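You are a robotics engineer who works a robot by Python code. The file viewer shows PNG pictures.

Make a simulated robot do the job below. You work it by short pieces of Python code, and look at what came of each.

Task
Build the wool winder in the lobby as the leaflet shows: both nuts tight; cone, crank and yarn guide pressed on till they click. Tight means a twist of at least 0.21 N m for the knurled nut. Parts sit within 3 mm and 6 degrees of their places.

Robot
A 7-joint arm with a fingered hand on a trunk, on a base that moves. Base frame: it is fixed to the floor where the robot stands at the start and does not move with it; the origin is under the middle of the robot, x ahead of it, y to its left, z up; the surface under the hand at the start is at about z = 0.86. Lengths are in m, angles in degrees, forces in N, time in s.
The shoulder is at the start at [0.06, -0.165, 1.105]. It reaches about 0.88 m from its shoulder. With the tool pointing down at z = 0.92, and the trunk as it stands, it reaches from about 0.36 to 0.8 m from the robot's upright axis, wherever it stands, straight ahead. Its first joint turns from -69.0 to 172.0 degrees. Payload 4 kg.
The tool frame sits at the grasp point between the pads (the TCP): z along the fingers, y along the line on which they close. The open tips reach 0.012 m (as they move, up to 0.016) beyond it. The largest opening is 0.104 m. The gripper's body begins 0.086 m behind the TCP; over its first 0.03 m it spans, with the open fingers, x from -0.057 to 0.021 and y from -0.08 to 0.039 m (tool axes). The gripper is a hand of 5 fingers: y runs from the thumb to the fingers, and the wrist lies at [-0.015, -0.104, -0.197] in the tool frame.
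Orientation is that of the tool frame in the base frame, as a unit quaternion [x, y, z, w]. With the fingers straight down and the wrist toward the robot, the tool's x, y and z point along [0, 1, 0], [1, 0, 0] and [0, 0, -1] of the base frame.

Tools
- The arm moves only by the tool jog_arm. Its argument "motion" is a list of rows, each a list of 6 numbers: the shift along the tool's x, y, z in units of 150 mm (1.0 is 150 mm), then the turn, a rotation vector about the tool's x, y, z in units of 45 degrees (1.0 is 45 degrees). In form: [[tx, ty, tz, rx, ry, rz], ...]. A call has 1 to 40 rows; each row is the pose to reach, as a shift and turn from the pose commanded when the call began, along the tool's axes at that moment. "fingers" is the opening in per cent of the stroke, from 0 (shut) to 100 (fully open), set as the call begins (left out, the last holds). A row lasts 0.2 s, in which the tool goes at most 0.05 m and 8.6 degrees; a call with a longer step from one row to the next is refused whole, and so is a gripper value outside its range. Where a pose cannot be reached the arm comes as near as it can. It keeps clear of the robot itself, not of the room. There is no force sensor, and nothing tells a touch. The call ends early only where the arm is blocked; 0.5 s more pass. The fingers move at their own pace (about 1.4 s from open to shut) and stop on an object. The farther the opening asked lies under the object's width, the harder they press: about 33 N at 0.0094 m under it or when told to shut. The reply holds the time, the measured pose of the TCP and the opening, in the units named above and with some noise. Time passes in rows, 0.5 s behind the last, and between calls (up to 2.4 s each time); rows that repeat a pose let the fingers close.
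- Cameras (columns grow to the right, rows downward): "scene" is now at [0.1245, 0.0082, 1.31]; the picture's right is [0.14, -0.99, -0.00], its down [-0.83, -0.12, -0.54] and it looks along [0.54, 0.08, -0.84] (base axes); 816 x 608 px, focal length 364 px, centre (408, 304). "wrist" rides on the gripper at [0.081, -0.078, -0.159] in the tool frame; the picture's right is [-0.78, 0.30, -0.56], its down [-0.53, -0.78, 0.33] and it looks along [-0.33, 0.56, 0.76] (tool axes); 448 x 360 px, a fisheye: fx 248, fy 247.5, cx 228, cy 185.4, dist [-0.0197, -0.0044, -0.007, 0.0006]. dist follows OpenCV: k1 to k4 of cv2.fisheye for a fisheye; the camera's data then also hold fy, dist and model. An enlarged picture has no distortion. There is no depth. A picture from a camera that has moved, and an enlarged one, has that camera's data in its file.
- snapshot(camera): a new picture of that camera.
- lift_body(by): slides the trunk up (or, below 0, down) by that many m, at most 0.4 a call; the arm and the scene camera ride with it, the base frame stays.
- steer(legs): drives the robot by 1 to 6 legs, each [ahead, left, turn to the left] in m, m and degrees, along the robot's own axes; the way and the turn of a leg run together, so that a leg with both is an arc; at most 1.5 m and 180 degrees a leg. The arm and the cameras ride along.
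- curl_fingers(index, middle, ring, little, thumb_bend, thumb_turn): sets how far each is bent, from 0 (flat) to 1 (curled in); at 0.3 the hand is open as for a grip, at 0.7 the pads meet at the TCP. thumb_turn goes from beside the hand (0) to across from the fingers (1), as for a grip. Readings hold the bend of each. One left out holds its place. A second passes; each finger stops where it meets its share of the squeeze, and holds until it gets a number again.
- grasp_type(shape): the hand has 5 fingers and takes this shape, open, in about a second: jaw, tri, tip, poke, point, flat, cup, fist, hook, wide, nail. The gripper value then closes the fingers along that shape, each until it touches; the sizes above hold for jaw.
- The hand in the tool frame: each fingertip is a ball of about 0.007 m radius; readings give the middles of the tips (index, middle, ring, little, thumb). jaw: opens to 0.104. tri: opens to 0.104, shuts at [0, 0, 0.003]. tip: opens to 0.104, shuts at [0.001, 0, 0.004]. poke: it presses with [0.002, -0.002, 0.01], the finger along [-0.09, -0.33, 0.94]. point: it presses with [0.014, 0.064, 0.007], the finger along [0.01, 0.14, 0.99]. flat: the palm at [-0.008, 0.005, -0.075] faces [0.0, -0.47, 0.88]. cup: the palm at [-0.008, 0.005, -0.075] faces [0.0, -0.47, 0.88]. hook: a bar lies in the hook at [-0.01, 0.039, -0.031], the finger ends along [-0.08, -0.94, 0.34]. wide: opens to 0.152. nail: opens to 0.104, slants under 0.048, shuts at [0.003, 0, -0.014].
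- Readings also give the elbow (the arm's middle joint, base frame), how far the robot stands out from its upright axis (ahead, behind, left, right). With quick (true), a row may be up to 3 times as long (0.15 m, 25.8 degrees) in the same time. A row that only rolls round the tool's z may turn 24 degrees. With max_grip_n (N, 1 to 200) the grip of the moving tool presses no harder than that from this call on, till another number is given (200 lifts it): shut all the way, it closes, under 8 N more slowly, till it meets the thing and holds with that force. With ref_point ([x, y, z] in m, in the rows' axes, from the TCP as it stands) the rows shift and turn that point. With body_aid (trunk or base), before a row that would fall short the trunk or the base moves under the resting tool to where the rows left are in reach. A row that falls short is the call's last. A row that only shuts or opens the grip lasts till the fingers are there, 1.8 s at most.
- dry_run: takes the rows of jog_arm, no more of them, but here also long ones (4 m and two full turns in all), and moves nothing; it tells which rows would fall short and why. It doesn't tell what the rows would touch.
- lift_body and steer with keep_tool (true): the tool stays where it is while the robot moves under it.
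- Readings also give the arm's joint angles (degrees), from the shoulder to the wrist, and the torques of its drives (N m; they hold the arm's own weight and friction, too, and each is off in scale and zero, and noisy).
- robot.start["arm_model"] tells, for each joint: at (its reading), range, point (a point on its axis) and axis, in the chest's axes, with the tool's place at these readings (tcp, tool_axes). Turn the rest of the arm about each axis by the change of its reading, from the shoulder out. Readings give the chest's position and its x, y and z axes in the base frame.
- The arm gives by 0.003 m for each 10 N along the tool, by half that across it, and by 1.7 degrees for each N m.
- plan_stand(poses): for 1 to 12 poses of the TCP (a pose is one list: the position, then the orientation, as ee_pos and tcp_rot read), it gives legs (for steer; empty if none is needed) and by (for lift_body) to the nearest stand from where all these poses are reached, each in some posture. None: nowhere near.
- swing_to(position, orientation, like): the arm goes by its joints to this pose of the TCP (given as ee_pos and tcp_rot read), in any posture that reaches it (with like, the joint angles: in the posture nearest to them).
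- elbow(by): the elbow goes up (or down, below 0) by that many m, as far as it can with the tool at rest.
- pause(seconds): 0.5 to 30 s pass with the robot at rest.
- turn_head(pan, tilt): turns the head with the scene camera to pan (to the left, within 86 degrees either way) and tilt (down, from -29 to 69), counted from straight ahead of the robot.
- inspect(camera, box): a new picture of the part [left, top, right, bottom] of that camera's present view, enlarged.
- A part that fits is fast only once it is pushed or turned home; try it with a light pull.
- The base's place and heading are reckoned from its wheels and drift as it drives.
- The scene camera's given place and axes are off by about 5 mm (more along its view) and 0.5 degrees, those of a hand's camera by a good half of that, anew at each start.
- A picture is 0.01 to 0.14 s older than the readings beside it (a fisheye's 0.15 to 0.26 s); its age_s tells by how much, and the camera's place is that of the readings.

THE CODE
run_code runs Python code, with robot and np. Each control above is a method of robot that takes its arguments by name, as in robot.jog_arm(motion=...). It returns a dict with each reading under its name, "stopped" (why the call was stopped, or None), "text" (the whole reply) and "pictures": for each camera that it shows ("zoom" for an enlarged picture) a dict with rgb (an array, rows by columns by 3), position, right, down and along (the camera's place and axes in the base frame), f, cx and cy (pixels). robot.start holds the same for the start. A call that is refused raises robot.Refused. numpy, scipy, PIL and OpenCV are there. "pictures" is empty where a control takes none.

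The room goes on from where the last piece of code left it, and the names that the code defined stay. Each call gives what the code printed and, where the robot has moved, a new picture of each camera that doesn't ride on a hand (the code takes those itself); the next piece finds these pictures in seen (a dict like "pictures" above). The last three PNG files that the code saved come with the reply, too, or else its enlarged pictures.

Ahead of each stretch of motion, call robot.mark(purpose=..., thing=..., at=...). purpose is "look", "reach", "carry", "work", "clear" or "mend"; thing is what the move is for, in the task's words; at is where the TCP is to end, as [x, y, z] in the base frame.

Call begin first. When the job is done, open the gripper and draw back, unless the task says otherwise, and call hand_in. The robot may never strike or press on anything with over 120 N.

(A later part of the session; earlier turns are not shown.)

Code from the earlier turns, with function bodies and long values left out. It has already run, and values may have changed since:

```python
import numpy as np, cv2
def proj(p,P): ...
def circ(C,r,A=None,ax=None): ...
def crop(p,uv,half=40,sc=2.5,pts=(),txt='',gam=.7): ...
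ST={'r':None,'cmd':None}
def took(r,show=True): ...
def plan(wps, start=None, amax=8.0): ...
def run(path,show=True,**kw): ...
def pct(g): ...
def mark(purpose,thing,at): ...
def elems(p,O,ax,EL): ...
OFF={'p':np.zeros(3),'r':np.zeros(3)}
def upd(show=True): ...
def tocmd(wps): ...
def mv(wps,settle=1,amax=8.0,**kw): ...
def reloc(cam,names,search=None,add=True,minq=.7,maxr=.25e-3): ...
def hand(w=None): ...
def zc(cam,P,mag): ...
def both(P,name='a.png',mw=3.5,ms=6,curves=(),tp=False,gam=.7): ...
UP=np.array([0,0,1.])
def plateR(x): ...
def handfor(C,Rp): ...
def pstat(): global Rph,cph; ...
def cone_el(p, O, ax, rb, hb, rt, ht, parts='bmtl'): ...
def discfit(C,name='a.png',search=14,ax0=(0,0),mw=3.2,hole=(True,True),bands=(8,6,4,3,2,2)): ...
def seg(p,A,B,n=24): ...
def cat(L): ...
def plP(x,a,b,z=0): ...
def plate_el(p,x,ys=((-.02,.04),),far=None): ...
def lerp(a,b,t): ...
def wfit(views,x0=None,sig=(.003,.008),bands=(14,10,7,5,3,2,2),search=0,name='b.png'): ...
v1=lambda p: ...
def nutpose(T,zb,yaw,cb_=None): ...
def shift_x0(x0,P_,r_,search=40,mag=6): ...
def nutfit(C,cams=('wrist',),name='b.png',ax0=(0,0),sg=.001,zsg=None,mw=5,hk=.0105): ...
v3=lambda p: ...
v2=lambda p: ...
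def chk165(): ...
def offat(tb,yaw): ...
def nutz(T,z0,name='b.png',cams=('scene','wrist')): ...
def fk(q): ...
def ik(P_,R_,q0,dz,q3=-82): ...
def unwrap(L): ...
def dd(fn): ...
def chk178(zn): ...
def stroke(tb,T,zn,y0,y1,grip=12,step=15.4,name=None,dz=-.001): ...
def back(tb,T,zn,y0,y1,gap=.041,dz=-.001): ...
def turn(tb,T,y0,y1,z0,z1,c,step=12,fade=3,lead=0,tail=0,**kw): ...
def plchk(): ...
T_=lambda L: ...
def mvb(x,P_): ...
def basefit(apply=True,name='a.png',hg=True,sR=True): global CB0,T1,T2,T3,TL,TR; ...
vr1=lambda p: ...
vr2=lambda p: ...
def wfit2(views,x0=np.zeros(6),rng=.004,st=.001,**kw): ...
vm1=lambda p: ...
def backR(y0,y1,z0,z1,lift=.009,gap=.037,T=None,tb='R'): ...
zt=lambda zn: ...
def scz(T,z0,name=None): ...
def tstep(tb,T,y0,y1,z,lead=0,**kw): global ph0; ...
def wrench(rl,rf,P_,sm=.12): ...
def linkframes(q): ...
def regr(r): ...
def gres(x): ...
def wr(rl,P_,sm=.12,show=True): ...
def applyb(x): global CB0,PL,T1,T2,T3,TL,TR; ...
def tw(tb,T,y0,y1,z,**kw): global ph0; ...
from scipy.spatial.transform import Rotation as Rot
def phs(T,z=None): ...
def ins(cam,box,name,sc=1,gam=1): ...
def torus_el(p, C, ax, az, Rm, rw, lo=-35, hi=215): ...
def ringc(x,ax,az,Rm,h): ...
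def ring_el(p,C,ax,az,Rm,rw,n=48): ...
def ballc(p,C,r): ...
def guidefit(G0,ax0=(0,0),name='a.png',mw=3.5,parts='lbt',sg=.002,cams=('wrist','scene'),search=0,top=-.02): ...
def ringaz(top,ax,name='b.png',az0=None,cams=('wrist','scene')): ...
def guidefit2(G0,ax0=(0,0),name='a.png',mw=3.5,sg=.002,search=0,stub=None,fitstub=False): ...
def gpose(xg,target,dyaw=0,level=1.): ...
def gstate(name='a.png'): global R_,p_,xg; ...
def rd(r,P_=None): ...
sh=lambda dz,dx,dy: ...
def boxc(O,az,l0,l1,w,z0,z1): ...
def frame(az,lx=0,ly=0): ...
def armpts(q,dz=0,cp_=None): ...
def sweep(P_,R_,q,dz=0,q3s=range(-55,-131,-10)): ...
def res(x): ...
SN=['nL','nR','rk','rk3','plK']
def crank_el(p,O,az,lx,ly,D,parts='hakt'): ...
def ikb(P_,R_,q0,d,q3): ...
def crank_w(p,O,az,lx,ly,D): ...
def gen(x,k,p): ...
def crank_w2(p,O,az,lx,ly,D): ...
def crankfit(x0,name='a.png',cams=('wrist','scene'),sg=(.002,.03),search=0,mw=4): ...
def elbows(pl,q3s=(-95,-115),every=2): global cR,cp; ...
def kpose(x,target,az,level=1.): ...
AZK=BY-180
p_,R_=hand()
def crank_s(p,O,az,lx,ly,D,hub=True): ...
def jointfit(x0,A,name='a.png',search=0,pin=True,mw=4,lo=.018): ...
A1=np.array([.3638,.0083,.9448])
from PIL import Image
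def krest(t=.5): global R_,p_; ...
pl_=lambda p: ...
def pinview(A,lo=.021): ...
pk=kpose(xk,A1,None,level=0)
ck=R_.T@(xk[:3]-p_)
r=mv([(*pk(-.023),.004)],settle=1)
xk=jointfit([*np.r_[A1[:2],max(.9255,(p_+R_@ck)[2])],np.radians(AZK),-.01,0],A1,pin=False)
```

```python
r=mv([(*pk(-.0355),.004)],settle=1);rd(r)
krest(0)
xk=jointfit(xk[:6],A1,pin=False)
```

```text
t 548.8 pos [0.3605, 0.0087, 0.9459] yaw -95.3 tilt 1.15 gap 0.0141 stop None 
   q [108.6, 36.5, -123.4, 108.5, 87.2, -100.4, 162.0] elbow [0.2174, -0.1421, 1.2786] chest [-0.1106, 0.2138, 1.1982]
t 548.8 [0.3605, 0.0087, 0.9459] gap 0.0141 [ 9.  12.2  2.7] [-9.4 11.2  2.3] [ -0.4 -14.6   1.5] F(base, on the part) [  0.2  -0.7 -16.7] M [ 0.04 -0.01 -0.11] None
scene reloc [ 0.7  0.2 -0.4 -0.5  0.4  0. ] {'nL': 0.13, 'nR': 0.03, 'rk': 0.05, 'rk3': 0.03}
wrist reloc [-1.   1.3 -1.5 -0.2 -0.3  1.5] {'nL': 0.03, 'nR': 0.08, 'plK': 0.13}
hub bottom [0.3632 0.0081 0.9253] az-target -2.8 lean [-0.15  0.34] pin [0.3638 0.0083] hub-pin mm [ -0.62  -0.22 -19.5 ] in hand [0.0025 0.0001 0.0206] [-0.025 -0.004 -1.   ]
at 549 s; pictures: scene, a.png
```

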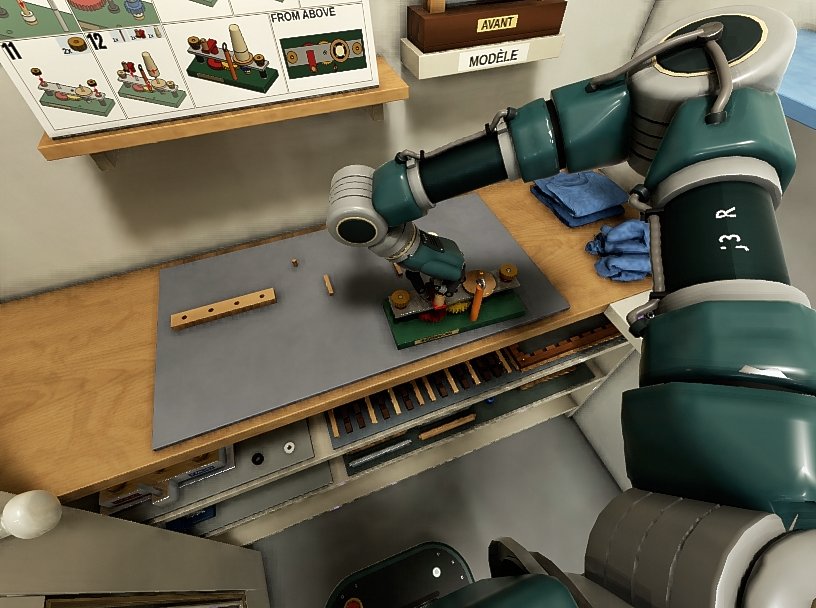

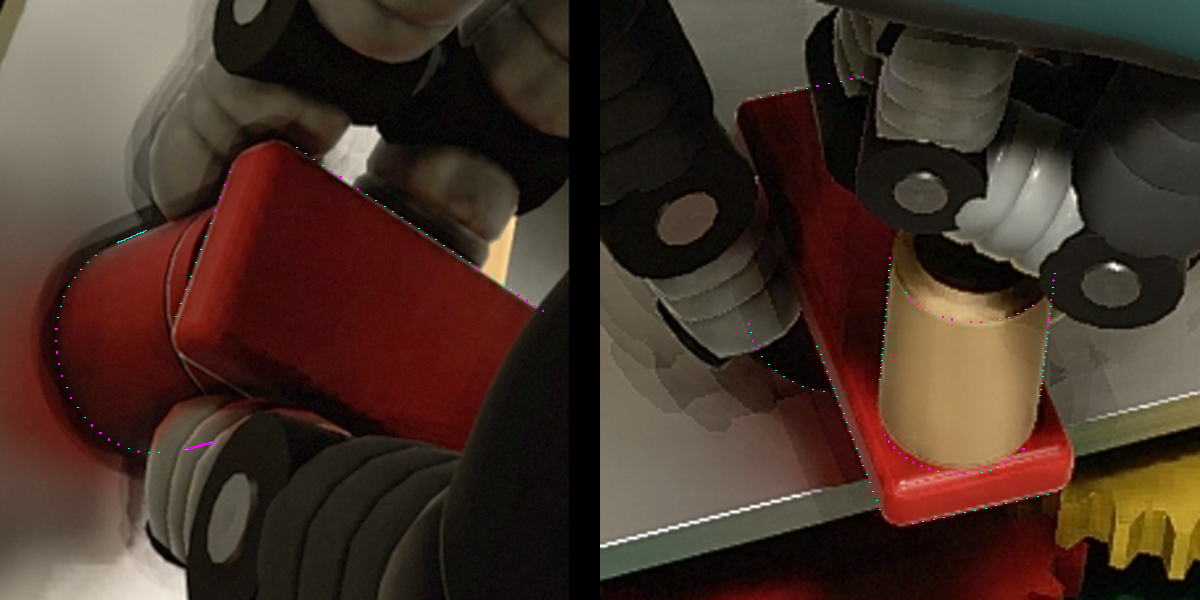

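```python
print(pk(-.0355)[0],p_,ST['cmd'][0]+OFF['p'])
r=mv([(*pk(-.028),.004),(*pk(-.0245),.002)],settle=1);rd(r)
krest(0)
xk=jointfit(xk[:6],A1,pin=False)
```

```text
[0.3611 0.0082 0.9389] [0.3611 0.0085 0.9459] [0.3611 0.0082 0.9389]
t 549.9 pos [0.3596, 0.0087, 0.9489] yaw -95.3 tilt 1.03 gap 0.013 stop None 
   q [110.1, 36.3, -124.2, 109.2, 88.3, -100.1, 162.2] elbow [0.2201, -0.1409, 1.2809] chest [-0.1064, 0.2106, 1.1954]
t 549.9 [0.3596, 0.0087, 0.9489] gap 0.013 [ 7.7 13.1  5.1] [-9.4 11.5  3.1] [ -0.9 -13.    1.5] F(base, on the part) [-2.  -2.2  2.4] M [ 0.02 -0.08  0.04] None
scene reloc [ 0.8  0.3 -0.4 -0.5  0.5 -0. ] {'nL': 0.12, 'nR': 0.03, 'rk': 0.04, 'rk3': 0.06}
wrist reloc [-0.9  1.8  0.5 -2.  -1.  -0.1] {'nR': 0.02}
hub bottom [0.3634 0.0068 0.9262] az-target -4.5 lean [ 0.24 -0.43] pin [0.3638 0.0083] hub-pin mm [ -0.4   -1.5  -18.59] in hand [0.0026 0.0003 0.021 ] [-0.018  0.006 -1.   ]
at 550 s; pictures: scene, a.png
```

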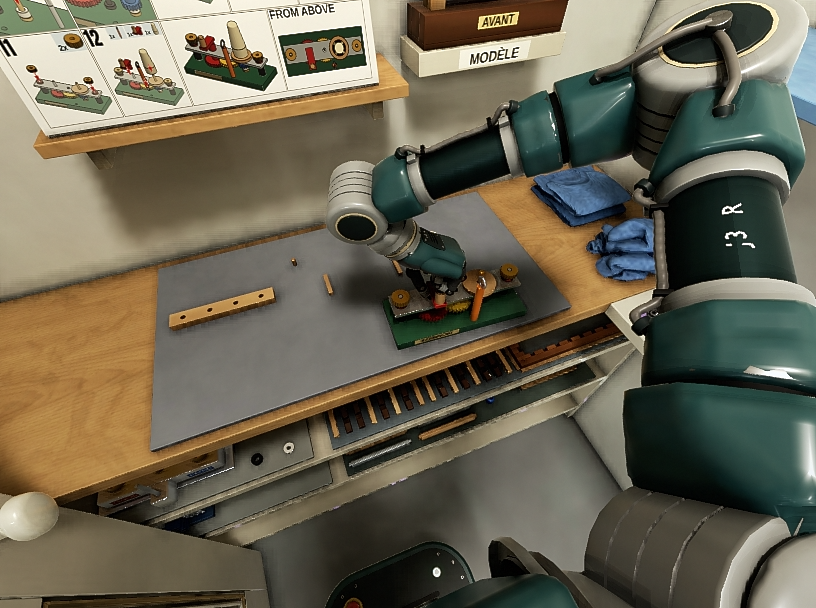

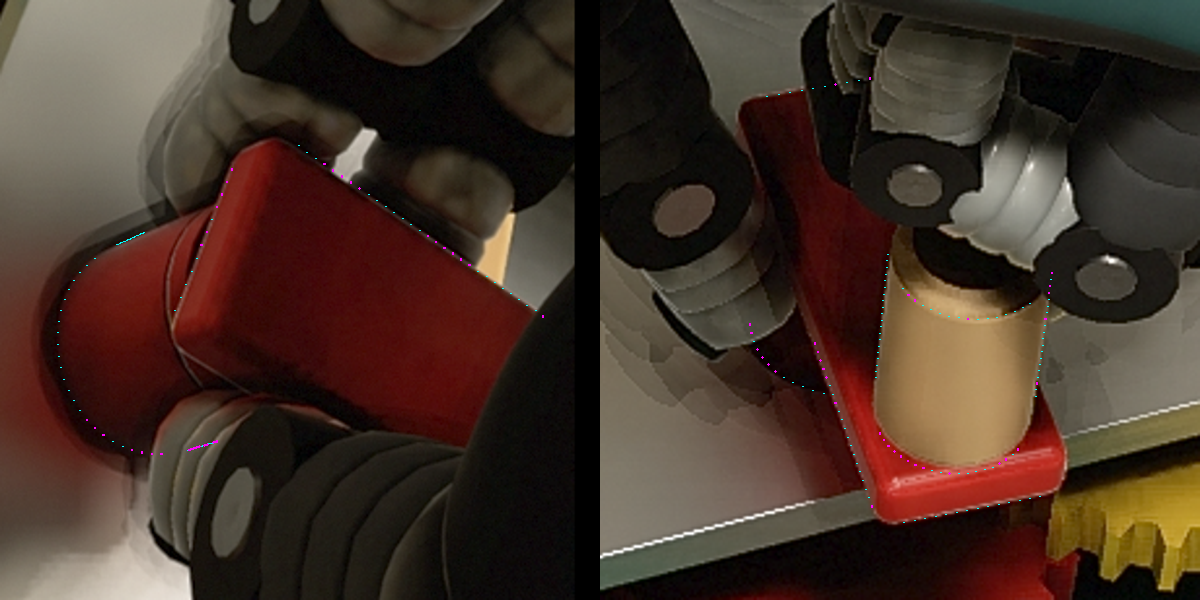

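```python
r=mv([(pk(-.022)[0]+[.0005,.0008,0],pk(0)[1],.003)],settle=1);rd(r);print('commanded',ST['cmd'][0]+OFF['p'])
krest(0)
xk=jointfit(xk[:6],A1,pin=False)
both(A1-[0,0,.02],'b.png',4,6)
```

```text
t 550.6 pos [0.3594, 0.0103, 0.9528] yaw -95.4 tilt 1.03 gap 0.013 stop None 
   q [110.4, 36.3, -123.9, 109.2, 88.7, -100.5, 162.0] elbow [0.2182, -0.1401, 1.2837] chest [-0.1087, 0.2126, 1.1955]
t 550.6 [0.3594, 0.0103, 0.9528] gap 0.013 [ 7.7 13.1  5.1] [-7.9 10.7  2.8] [ -0.9 -13.    1.5] F(base, on the part) [-0.8  0.3  0.1] M [ 0.03  0.12 -0.02] None
commanded [0.3616 0.009  0.9524]
scene reloc [ 0.7  0.2 -0.4 -0.5  0.5 -0.2] {'nL': 0.09, 'nR': 0.01, 'rk': 0.01, 'rk3': 0.04}
wrist reloc [0. 0. 0. 0. 0. 0.] {}
hub bottom [0.3638 0.0067 0.9276] az-target -3.3 lean [1.39 0.74] pin [0.3638 0.0083] hub-pin mm [ -0.04  -1.58 -17.24] in hand [ 0.0044 -0.0009  0.0264] [-0.    -0.013 -1.   ]
at 551 s; pictures: scene, a.png, b.png
```

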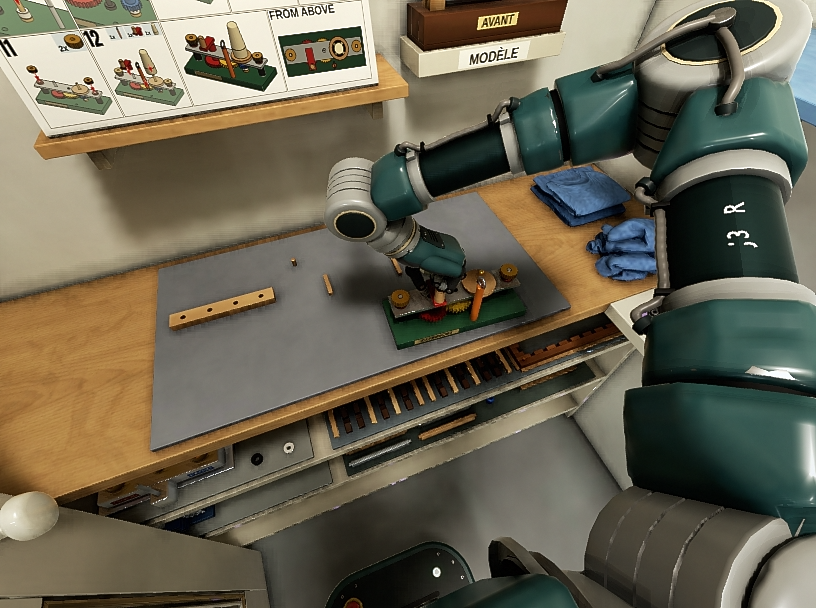

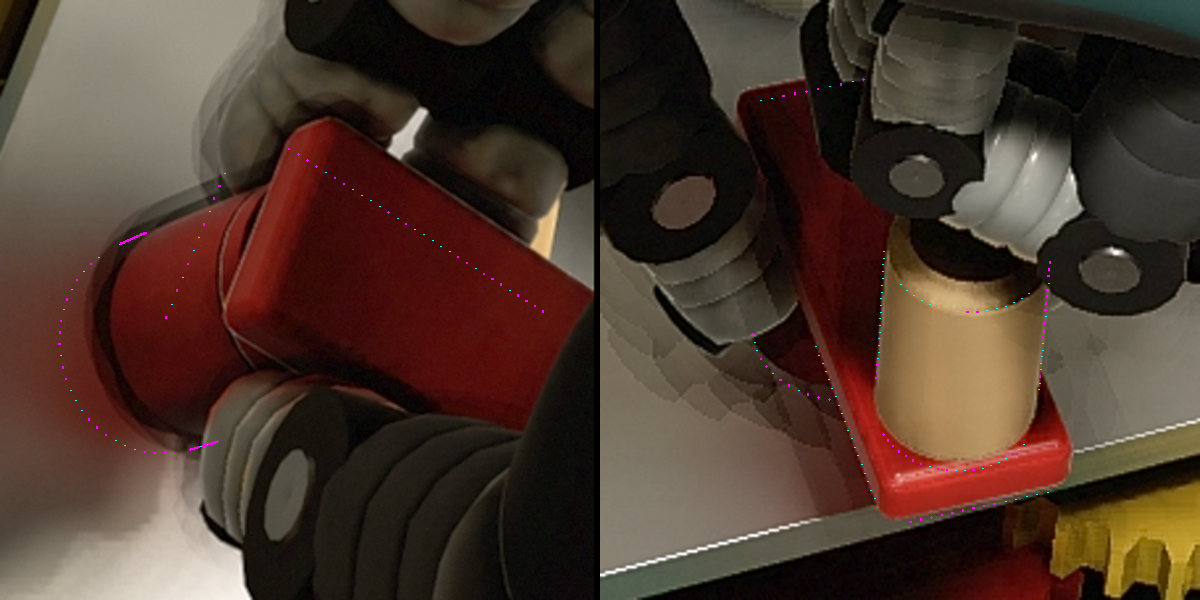

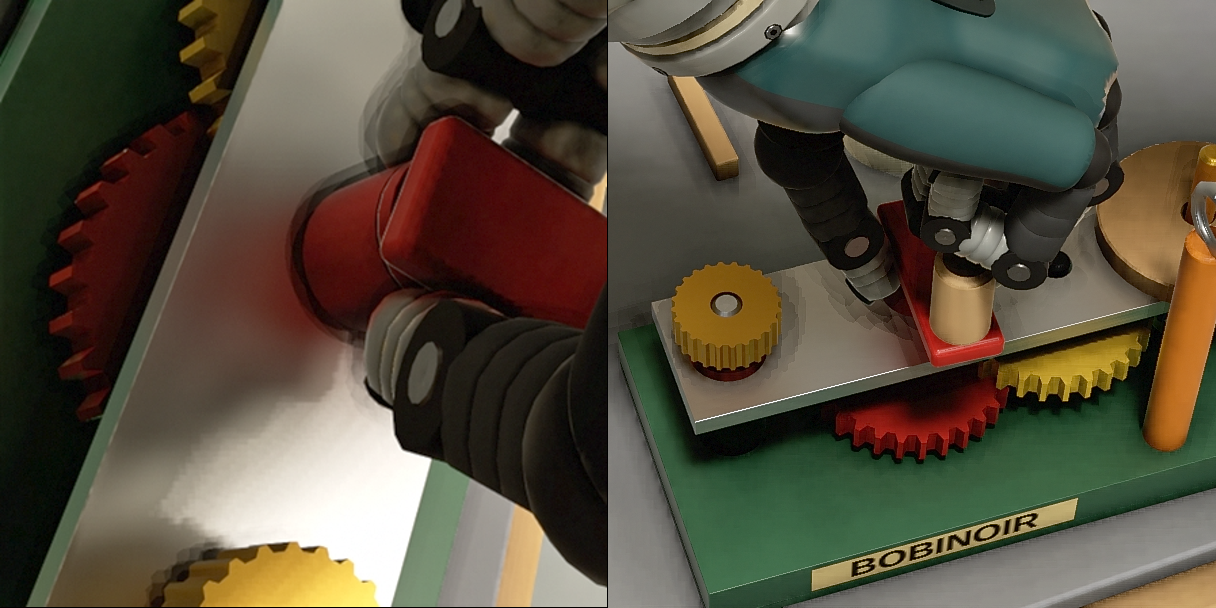

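```python
pc,Rc=ST['cmd'];Pn=pc+OFF['p'];Rn=pk(0)[1]
mark('work','crank',Pn+[0,0,.0205])
r=mv([(Pn+[0,-.0003,.0205],Rn,.006)],settle=0);rd(r)
took(robot.pause(seconds=.5),False)
reloc('scene',SN,add=False);reloc('wrist',['nL','nR','plK'],add=False,search=25,maxr=.0006,minq=.5);upd();p_,R_=hand()
both(A1+[0,0,.0],'b.png',4,6);pinview(A1)
```

```text
t 551.8 pos [0.3603, 0.009, 0.9733] yaw -95.4 tilt 1.17 gap 0.013 stop None 
   q [112.3, 36.9, -122.7, 109.4, 90.2, -102.4, 160.8] elbow [0.2124, -0.1451, 1.2947] chest [-0.1089, 0.2126, 1.1954]
t 551.8 [0.3603, 0.009, 0.9733] gap 0.013 [ 7.7 13.1  5.1] [-7.9 10.7  2.8] [ -0.9 -13.    1.5] F(base, on the part) [ 0.4 -0.   0. ] M [-0.01  0.1  -0.05] None
scene reloc [ 0.8  0.3 -0.4 -0.6  0.5  0. ] {'nL': 0.09, 'nR': 0.08, 'rk': 0.05, 'rk3': 0.04, 'plK': 0.09}
wrist reloc [-1.1  1.5 -0.6 -1.8 -2.3  1.6] {'nL': 0.08, 'nR': 0.11, 'plK': 0.27}
hand [0.3617 0.0086 0.9726] yaw -95.47 down [-1.26  0.2 ] off [-0.   0.5  0.3] [-0.07  0.21  0.23]
at 552 s; pictures: scene, b.png, d.png
```

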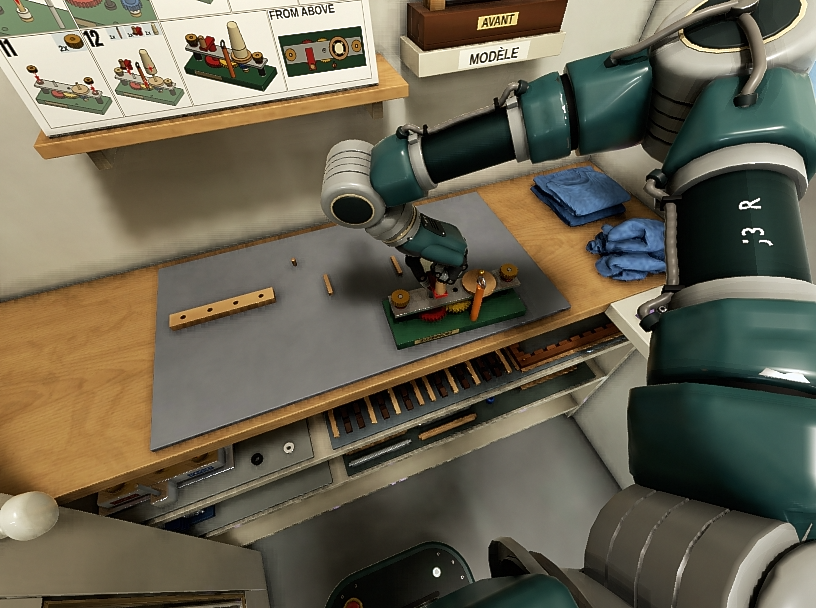

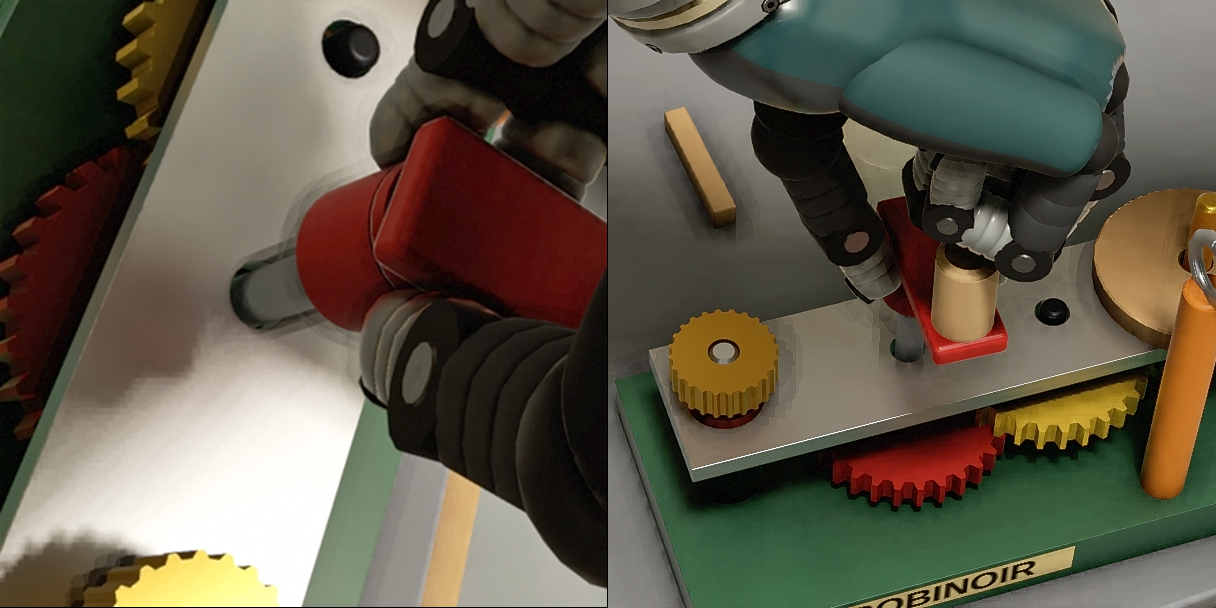

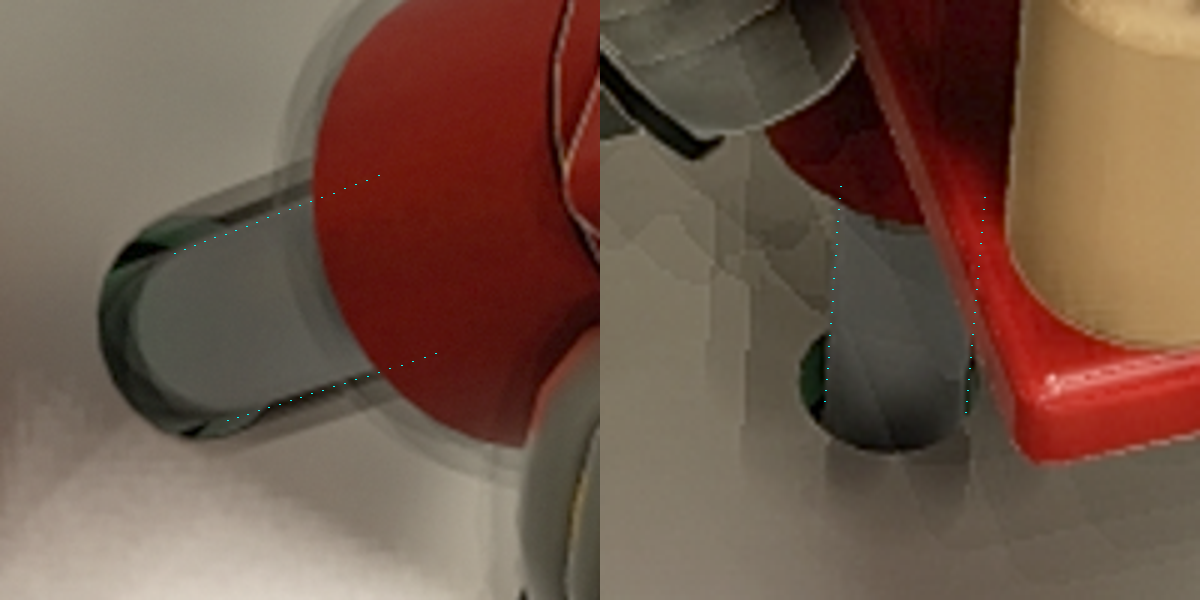

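```python
xk=jointfit([*(p_+R_@np.array([.0026,.0003,.021])),np.radians(AZK-4),0,0],A1,pin=True,lo=.02);xk=jointfit(xk[:6],A1,pin=True,lo=.02)
M=Image.new('RGB',(1400,700))
for i,c in enumerate(('wrist','scene')):
    p=zc(c,A1-[0,0,.003],6);E=np.r_[proj(p,circ(A1-[0,0,.0012],.004))[::2]];hf=70 if i==0 else 40
    cc=E.mean(0);a=p['rgb'][int(cc[1])-hf:int(cc[1])+hf,int(cc[0])-hf:int(cc[0])+hf].astype(float)
    a=np.clip((a-20)/(150-20),0,1)**.8*255;im=Image.fromarray(a.astype(np.uint8)).resize((700,700),Image.BICUBIC)
    from PIL import ImageDraw
    d=ImageDraw.Draw(im)
    for u,v in E:
        uu=(u-(int(cc[0])-hf)+.5)*350/hf;vv=(v-(int(cc[1])-hf)+.5)*350/hf;d.ellipse([uu-1,vv-1,uu+1,vv+1],fill=(0,255,255))
    M.paste(im,(700*i,0))
M.save('d.png')
```

```text
hub bottom [0.3636 0.0074 0.9508] az-target -3.7 lean [0.26 0.22] pin [0.3641 0.0083] hub-pin mm [-0.49 -0.9   6.05] in hand [0.0025 0.0011 0.0217] [-0.018 -0.006 -1.   ]
hub bottom [0.3636 0.0074 0.9508] az-target -3.7 lean [0.26 0.25] pin [0.3641 0.0083] hub-pin mm [-0.46 -0.89  6.  ] in hand [0.0025 0.0011 0.0217] [-0.018 -0.006 -1.   ]
at 552 s; pictures: a.png, d.png
```

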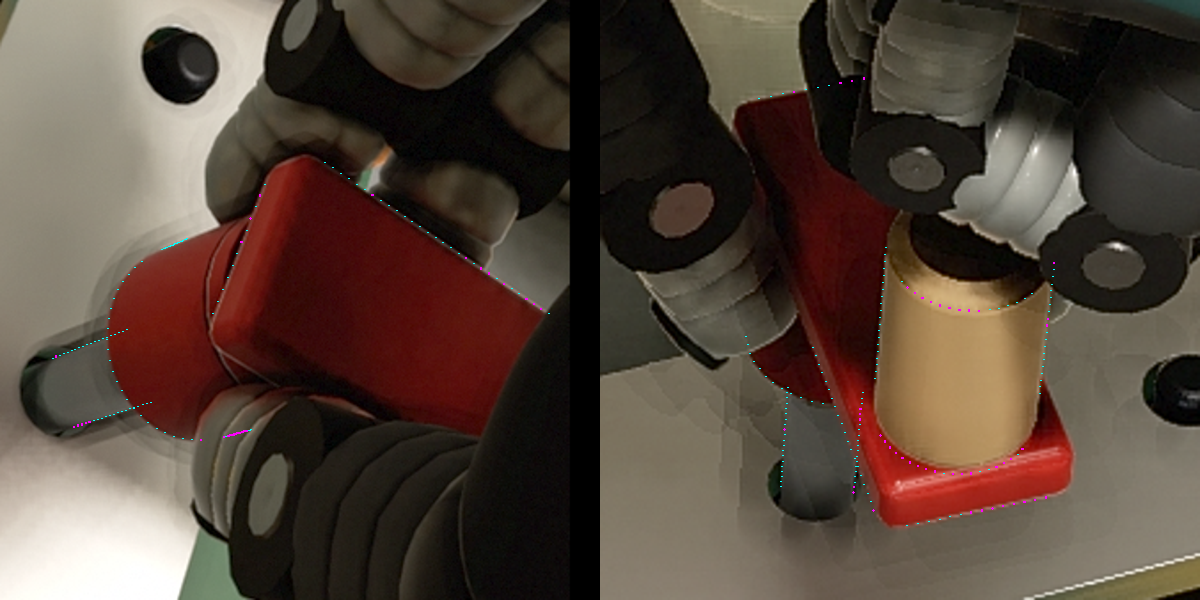

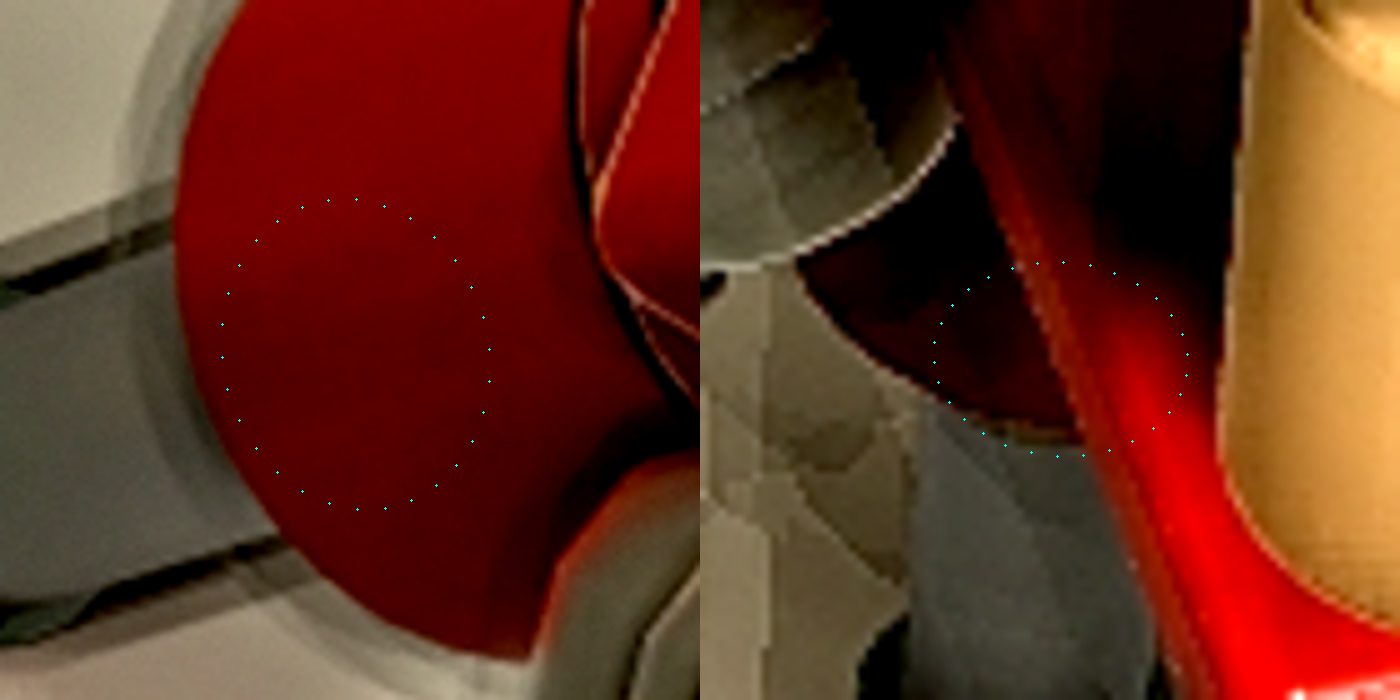

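```python
A1=np.array([.3640,.0083,.9448])
pk=kpose(xk,A1,AZK-1.5,level=0);ck=R_.T@(xk[:3]-p_)
mark('work','crank',pk(-.0195)[0])
r=mv([(*pk(.002),.003),(*pk(-.003),.002),(*pk(-.009),.003)],settle=1);rd(r);print('commanded',ST['cmd'][0]+OFF['p'])
def krest(t=.5):
    global p_,R_
    if t: took(robot.pause(seconds=t),False)
    reloc('scene',SN,add=False);reloc('wrist',['nL','nR','plK'],add=False,search=25,maxr=.0006,minq=.5)
    p_,R_=hand()
krest(0)
xk=jointfit([*(p_+R_@ck),np.radians(AZK-2),0,0],A1,pin=False)
```

```text
t 553.7 pos [0.3606, 0.009, 0.9575] yaw -93.3 tilt 1.27 gap 0.0121 stop None 
   q [110.7, 36.8, -123.3, 109.8, 87.9, -100.8, 160.2] elbow [0.2154, -0.1443, 1.285] chest [-0.1086, 0.2126, 1.1954]
t 553.7 [0.3606, 0.009, 0.9575] gap 0.0121 [ 9.6 12.2  3.1] [-9.2 11.3  3.2] [ -0.9 -13.    1.5] F(base, on the part) [-0.3 -0.2 -0.3] M [ 0.07 -0.09  0.08] None
commanded [0.362  0.0095 0.9576]
scene reloc [ 0.7  0.3 -0.4 -0.5  0.5 -0. ] {'nL': 0.11, 'nR': 0.02, 'rk': 0.05, 'rk3': 0.04}
wrist reloc [ 1.   1.  -3.  -0.5  0.1  1.3] {'nL': 0.09, 'nR': 0.1, 'plK': 0.23}
hub bottom [0.3631 0.008  0.9371] az-target -1.2 lean [0.38 0.63] pin [0.364  0.0083] hub-pin mm [-0.95 -0.3  -7.74] in hand [0.0022 0.0016 0.0229] [-0.02  -0.013 -1.   ]
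at 554 s; pictures: scene, a.png
```

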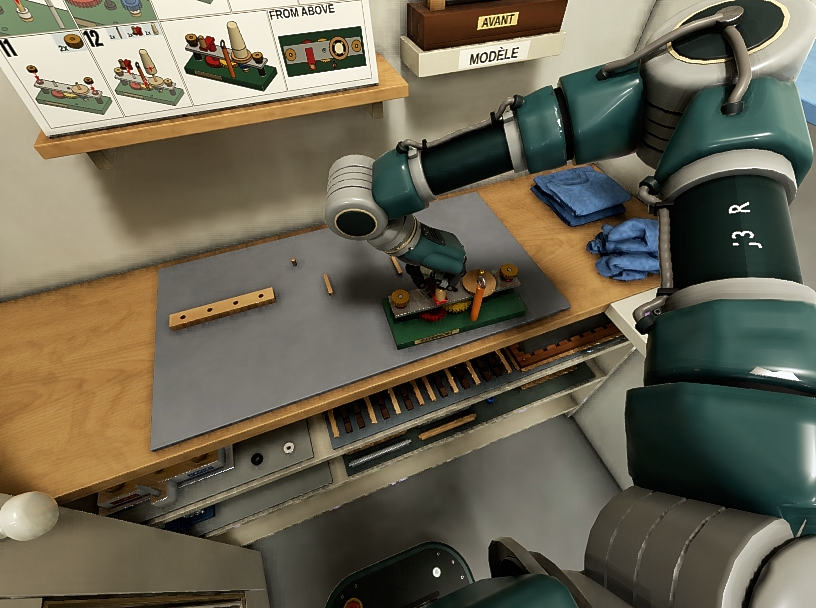

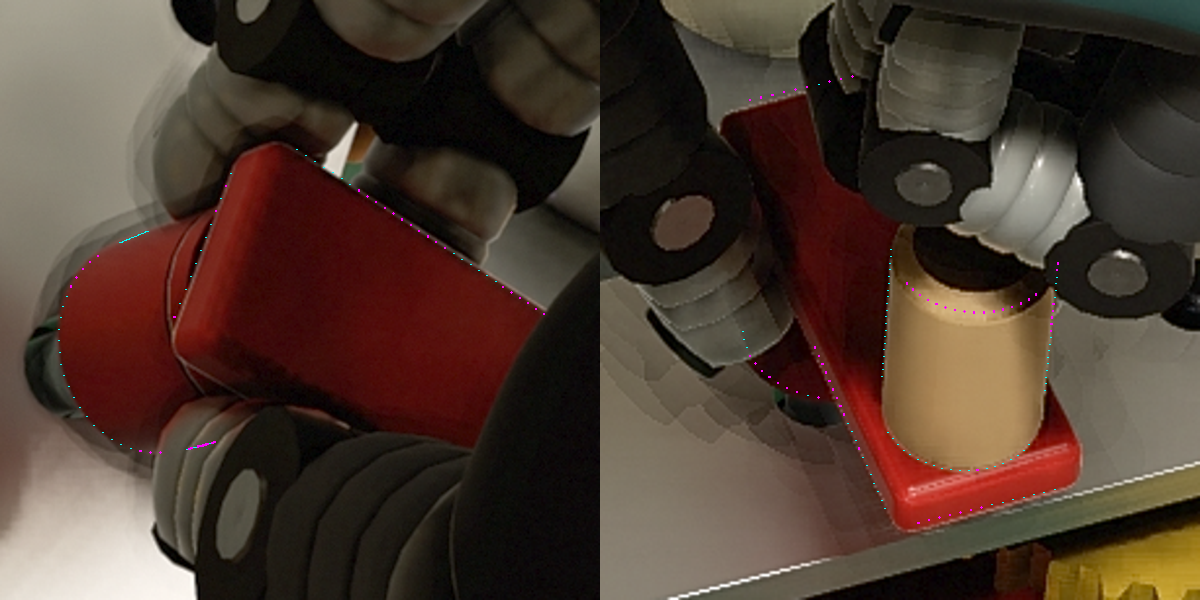

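```python
r=mv([(*pk(-.0195),.004)],settle=0);rd(r)
R2=Rot.from_euler('z',-1.2,degrees=True).as_matrix()@pk(0)[1]
PG2=np.r_[A1[:2],.9253]-R2@np.array([.0022,0,.0328])
print(PG2,pk(-.0195)[0])
mark('reach','crank',PG2)
r=run([ST['cmd']]+plan(tocmd([(PG2,R2,.006)])),fingers=pct(.027));rd(r)
krest();upd()
xk=jointfit([*A1[:2],.9253,np.radians(AZK-1),0,0],A1,pin=False)
```

```text
t 554.6 pos [0.3615, 0.0099, 0.9471] yaw -93.3 tilt 1.27 gap 0.0121 stop None 
   q [109.5, 36.5, -123.6, 109.4, 87.1, -100.2, 160.6] elbow [0.2197, -0.1421, 1.2814] chest [-0.1089, 0.2126, 1.1955]
t 554.6 [0.3615, 0.0099, 0.9471] gap 0.0121 [ 9.6 12.2  3.1] [-9.2 11.3  3.2] [ -0.9 -13.    1.5] F(base, on the part) [ 0.9  0.2 -1.7] M [0.06 0.12 0.03] None
[0.3625 0.0084 0.9581] [0.362  0.0095 0.9471]
t 556.5 pos [0.3606, 0.0077, 0.958] yaw -94.4 tilt 1.39 gap 0.0281 stop None 
   q [110.5, 36.9, -122.9, 109.4, 88.3, -101.3, 160.7] elbow [0.2144, -0.1404, 1.284] chest [-0.1087, 0.2126, 1.1954]
t 556.5 [0.3606, 0.0077, 0.958] gap 0.0281 [ 9.2 19.3  4. ] [-9.4 20.   4.5] [ -0.8 -21.6   3.2] F(base, on the part) [ 0.8 -0.3 -0.1] M [ 0.12  0.16 -0.08] None
scene reloc [ 0.8  0.3 -0.3 -0.6  0.5 -0. ] {'nL': 0.12, 'nR': 0.03, 'rk': 0.05, 'rk3': 0.05}
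wrist reloc [-0.6  0.9 -1.2 -0.5 -0.1  1.6] {'nL': 0.02, 'nR': 0.06, 'plK': 0.09}
hand [0.361  0.0094 0.9582] yaw -94.44 down [-1.36  0.26] off [-1.5  1.5  0.4] [0.01 0.31 0.25]
hub bottom [0.3644 0.0084 0.9268] az-target -1.4 lean [-2.7  0.7] pin [0.364  0.0083] hub-pin mm [  0.44   0.06 -17.97] in hand [0.0042 0.0008 0.0313] [-0.072 -0.011 -0.997]
at 557 s; pictures: scene, a.png
```

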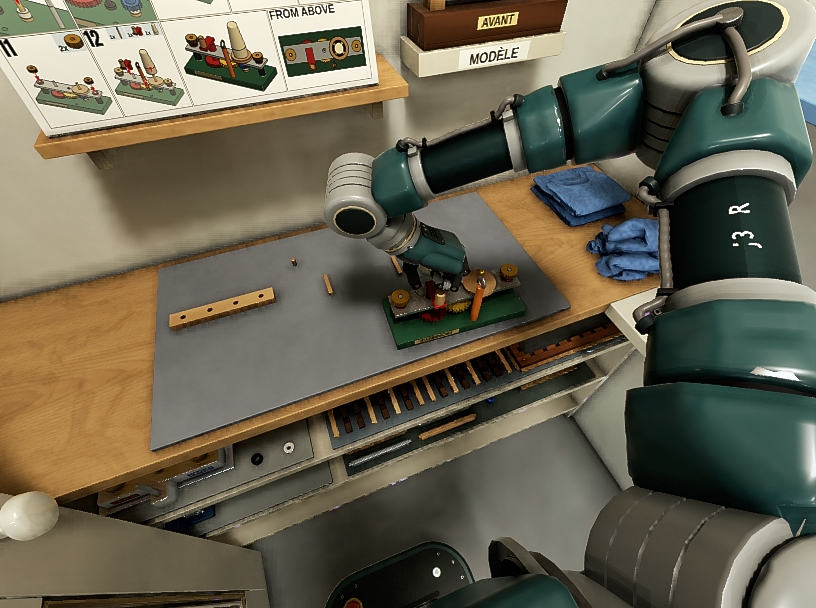

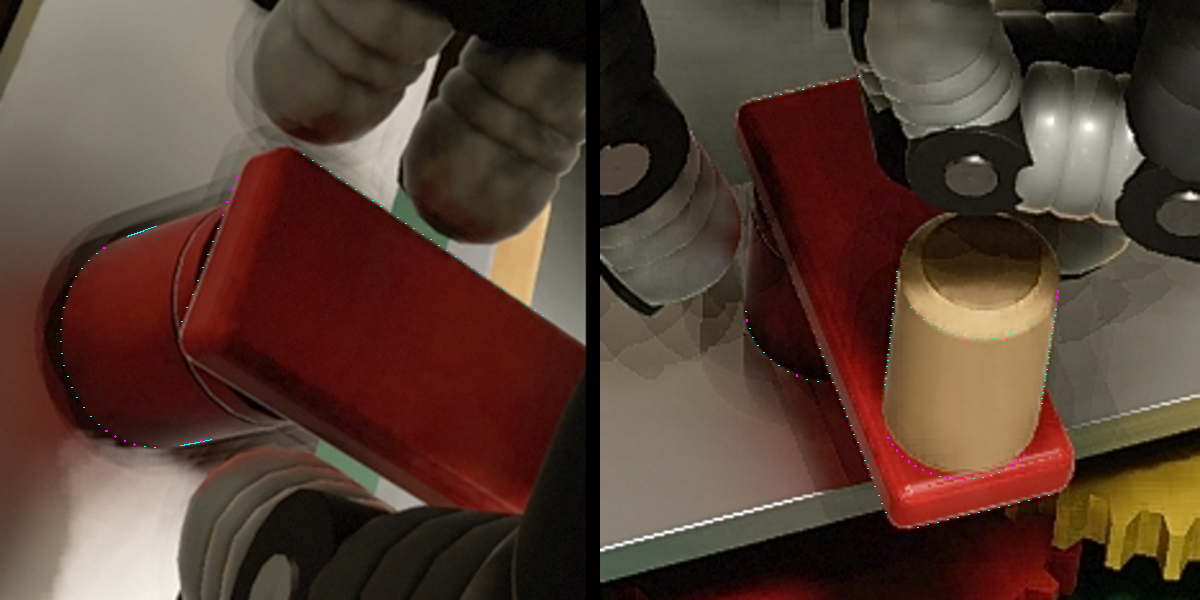

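```python
PG3=p_+[.001,-.0007,.0012]
r=mv([(PG3,R_,.003)],settle=2,fingers=0,max_grip_n=22);rd(r)
krest();upd();rd(ST['r'])
xk=jointfit(xk[:6],A1,pin=False)
```

```text
t 558.1 pos [0.3628, 0.008, 0.9593] yaw -94.5 tilt 1.39 gap 0.017 stop None 
   q [110.8, 36.6, -123.7, 109.2, 88.5, -100.6, 160.5] elbow [0.2148, -0.1403, 1.2875] chest [-0.1078, 0.2117, 1.1977]
t 558.1 [0.3628, 0.008, 0.9593] gap 0.017 [ 9.3 14.5  3.3] [-8.9 12.6  4.2] [  0.1 -15.4   1.9] F(base, on the part) [0.  0.5 0.2] M [-0.03 -0.03 -0.03] None
scene reloc [ 0.8  0.2 -0.5 -0.6  0.5  0. ] {'nL': 0.05, 'nR': 0.11, 'rk': 0.04, 'rk3': 0.04, 'plK': 0.17}
wrist reloc [-1.2  1.8 -1.6 -1.7 -1.5  1.9] {'nL': 0.06, 'nR': 0.09, 'plK': 0.18}
hand [0.3625 0.0083 0.9589] yaw -94.43 down [-1.52  0.25] off [-1.1  1.1 -0.1] [0.   0.47 0.26]
t 558.6 [0.3627, 0.008, 0.9593] gap 0.0144 [ 9.3 14.5  3.3] [-10.9  13.3   4.4] [  0.1 -15.4   1.9] F(base, on the part) [0.1 0.3 0.5] M [ 0.04  0.02 -0.11] None
hub bottom [0.3646 0.0092 0.9271] az-target -4.2 lean [-2.12 -0.77] pin [0.364  0.0083] hub-pin mm [  0.62   0.86 -17.66] in hand [ 0.0029 -0.0009  0.0317] [-0.063  0.014 -0.998]
at 559 s; pictures: scene, a.png
```

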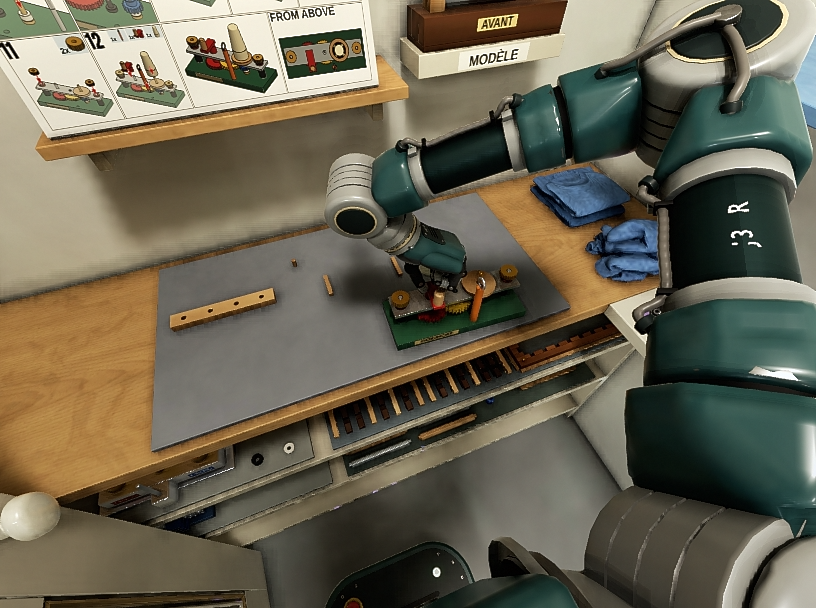

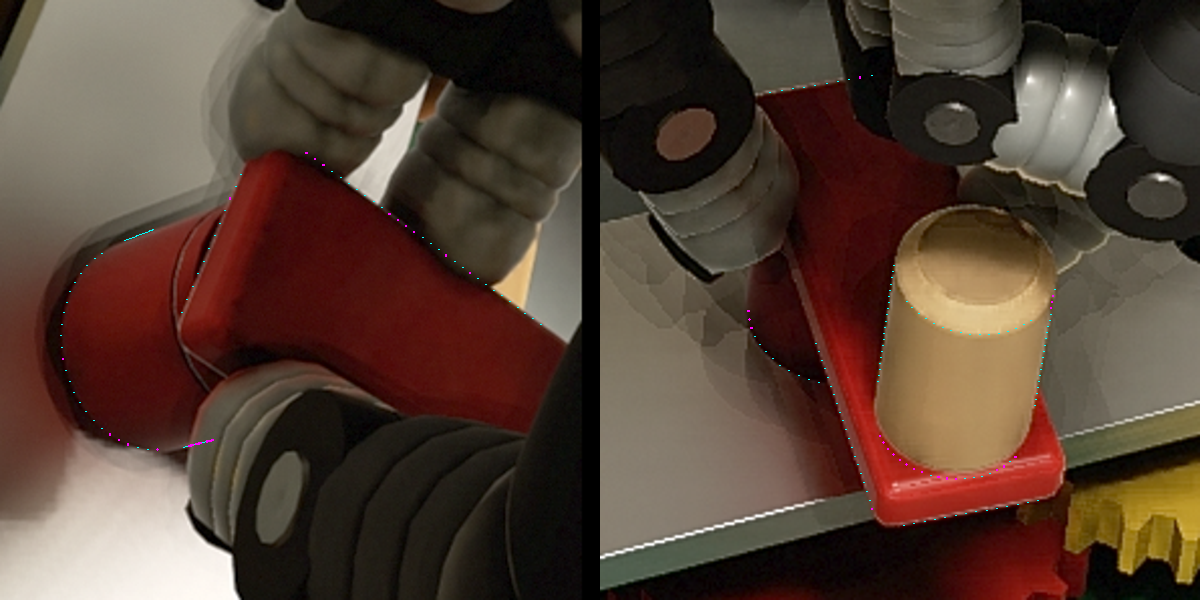

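```python
pk=kpose(xk,A1+[.0002,.0003,0],AZK+.3,level=1.0);ck=R_.T@(xk[:3]-p_)
mark('work','crank',pk(-.0195)[0])
r=mv([(*pk(-.0185),.002),(*pk(-.0255),.004)],settle=1);rd(r)
krest(0)
xk=jointfit([*A1[:2],.9253,np.radians(AZK),0,0],A1,pin=False)
```

```text
t 559.5 pos [0.3638, 0.0087, 0.9552] yaw -89.9 tilt 3.41 gap 0.0143 stop None 
   q [110.3, 35.8, -124.1, 108.6, 86.8, -100.8, 155.9] elbow [0.2174, -0.1385, 1.2867] chest [-0.1095, 0.2131, 1.1989]
t 559.5 [0.3638, 0.0087, 0.9552] gap 0.0143 [ 9.3 14.5  3.3] [-10.9  13.3   4.4] [  0.1 -15.4   1.9] F(base, on the part) [  1.9   0.5 -10. ] M [0.01 0.03 0.  ] None
scene reloc [ 0.8  0.2 -0.3 -0.6  0.4  0.1] {'nL': 0.09, 'nR': 0.09, 'rk': 0.03, 'rk3': 0.03, 'plK': 0.1}
wrist reloc [-0.4  1.3 -1.2 -0.9 -2.8 -0.4] {'nL': 0.1, 'nR': 0.07, 'plK': 0.2}
hub bottom [0.3647 0.0087 0.9253] az-target -0.1 lean [ 0.92 -0.06] pin [0.364  0.0083] hub-pin mm [  0.68   0.35 -19.51] in hand [ 0.0023 -0.0012  0.0314] [-0.043  0.02  -0.999]
at 560 s; pictures: scene, a.png
```

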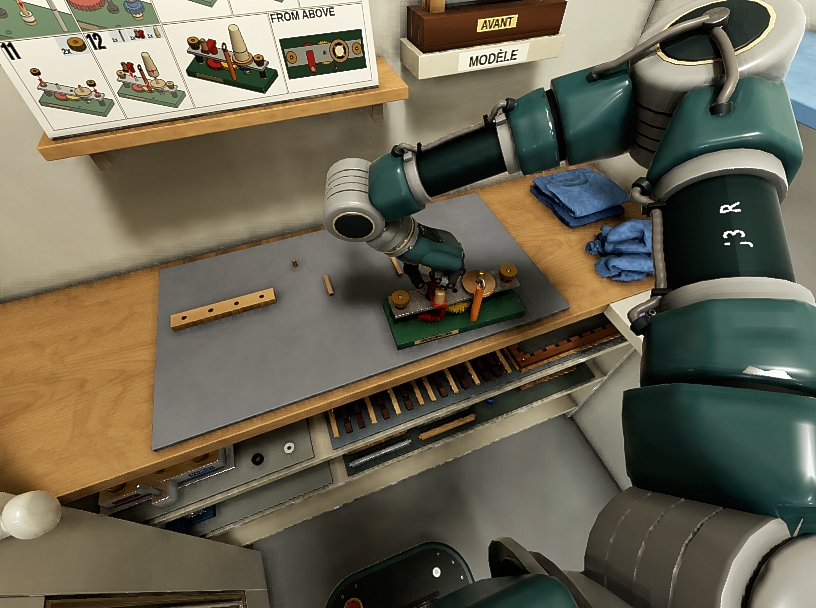

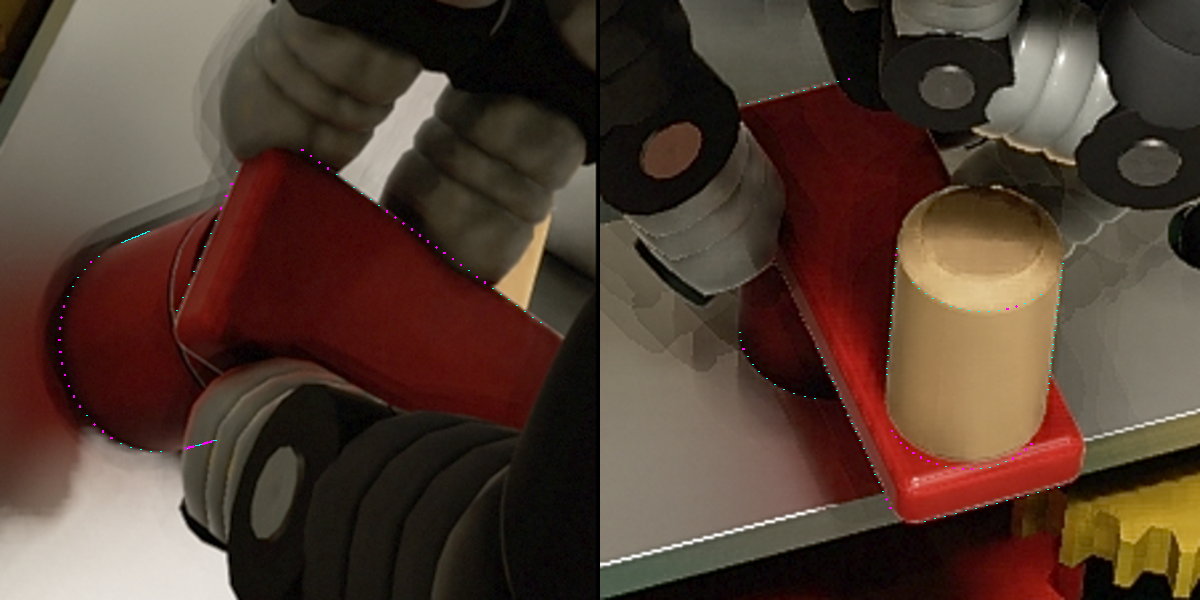

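```python
pk0=pk;sk=lambda dz,dx=-.0008,dy=-.0002:(pk0(dz)[0]+[dx,dy,0],pk0(dz)[1])
r=mv([(*sk(-.037),.004)],settle=1);rd(r)
krest(0)
xk=jointfit(xk[:6],A1,pin=False)
```

```text
t 560.5 pos [0.3634, 0.0085, 0.9535] yaw -89.9 tilt 2.87 gap 0.0155 stop None 
   q [109.7, 35.8, -124.1, 108.5, 86.0, -100.5, 156.3] elbow [0.2219, -0.1372, 1.2845] chest [-0.1108, 0.2123, 1.1977]
t 560.5 [0.3634, 0.0085, 0.9535] gap 0.0155 [ 9.  12.9  2.9] [-9.6 11.8  2.5] [  0.1 -15.4   1.9] F(base, on the part) [  3.3   0.1 -29.6] M [0.15 0.09 0.05] None
scene reloc [ 0.9  0.2 -0.4 -0.6  0.4  0.1] {'nL': 0.07, 'nR': 0.1, 'rk': 0.04, 'rk3': 0.04, 'plK': 0.14}
wrist reloc [-0.6  1.5 -0.7 -1.8 -1.3  2.3] {'nL': 0.08, 'nR': 0.12, 'plK': 0.27}
hub bottom [0.3646 0.0089 0.9251] az-target 0.3 lean [0.42 0.08] pin [0.364  0.0083] hub-pin mm [  0.57   0.6  -19.66] in hand [ 0.002  -0.0015  0.0284] [-0.041  0.02  -0.999]
at 561 s; pictures: scene, a.png
```

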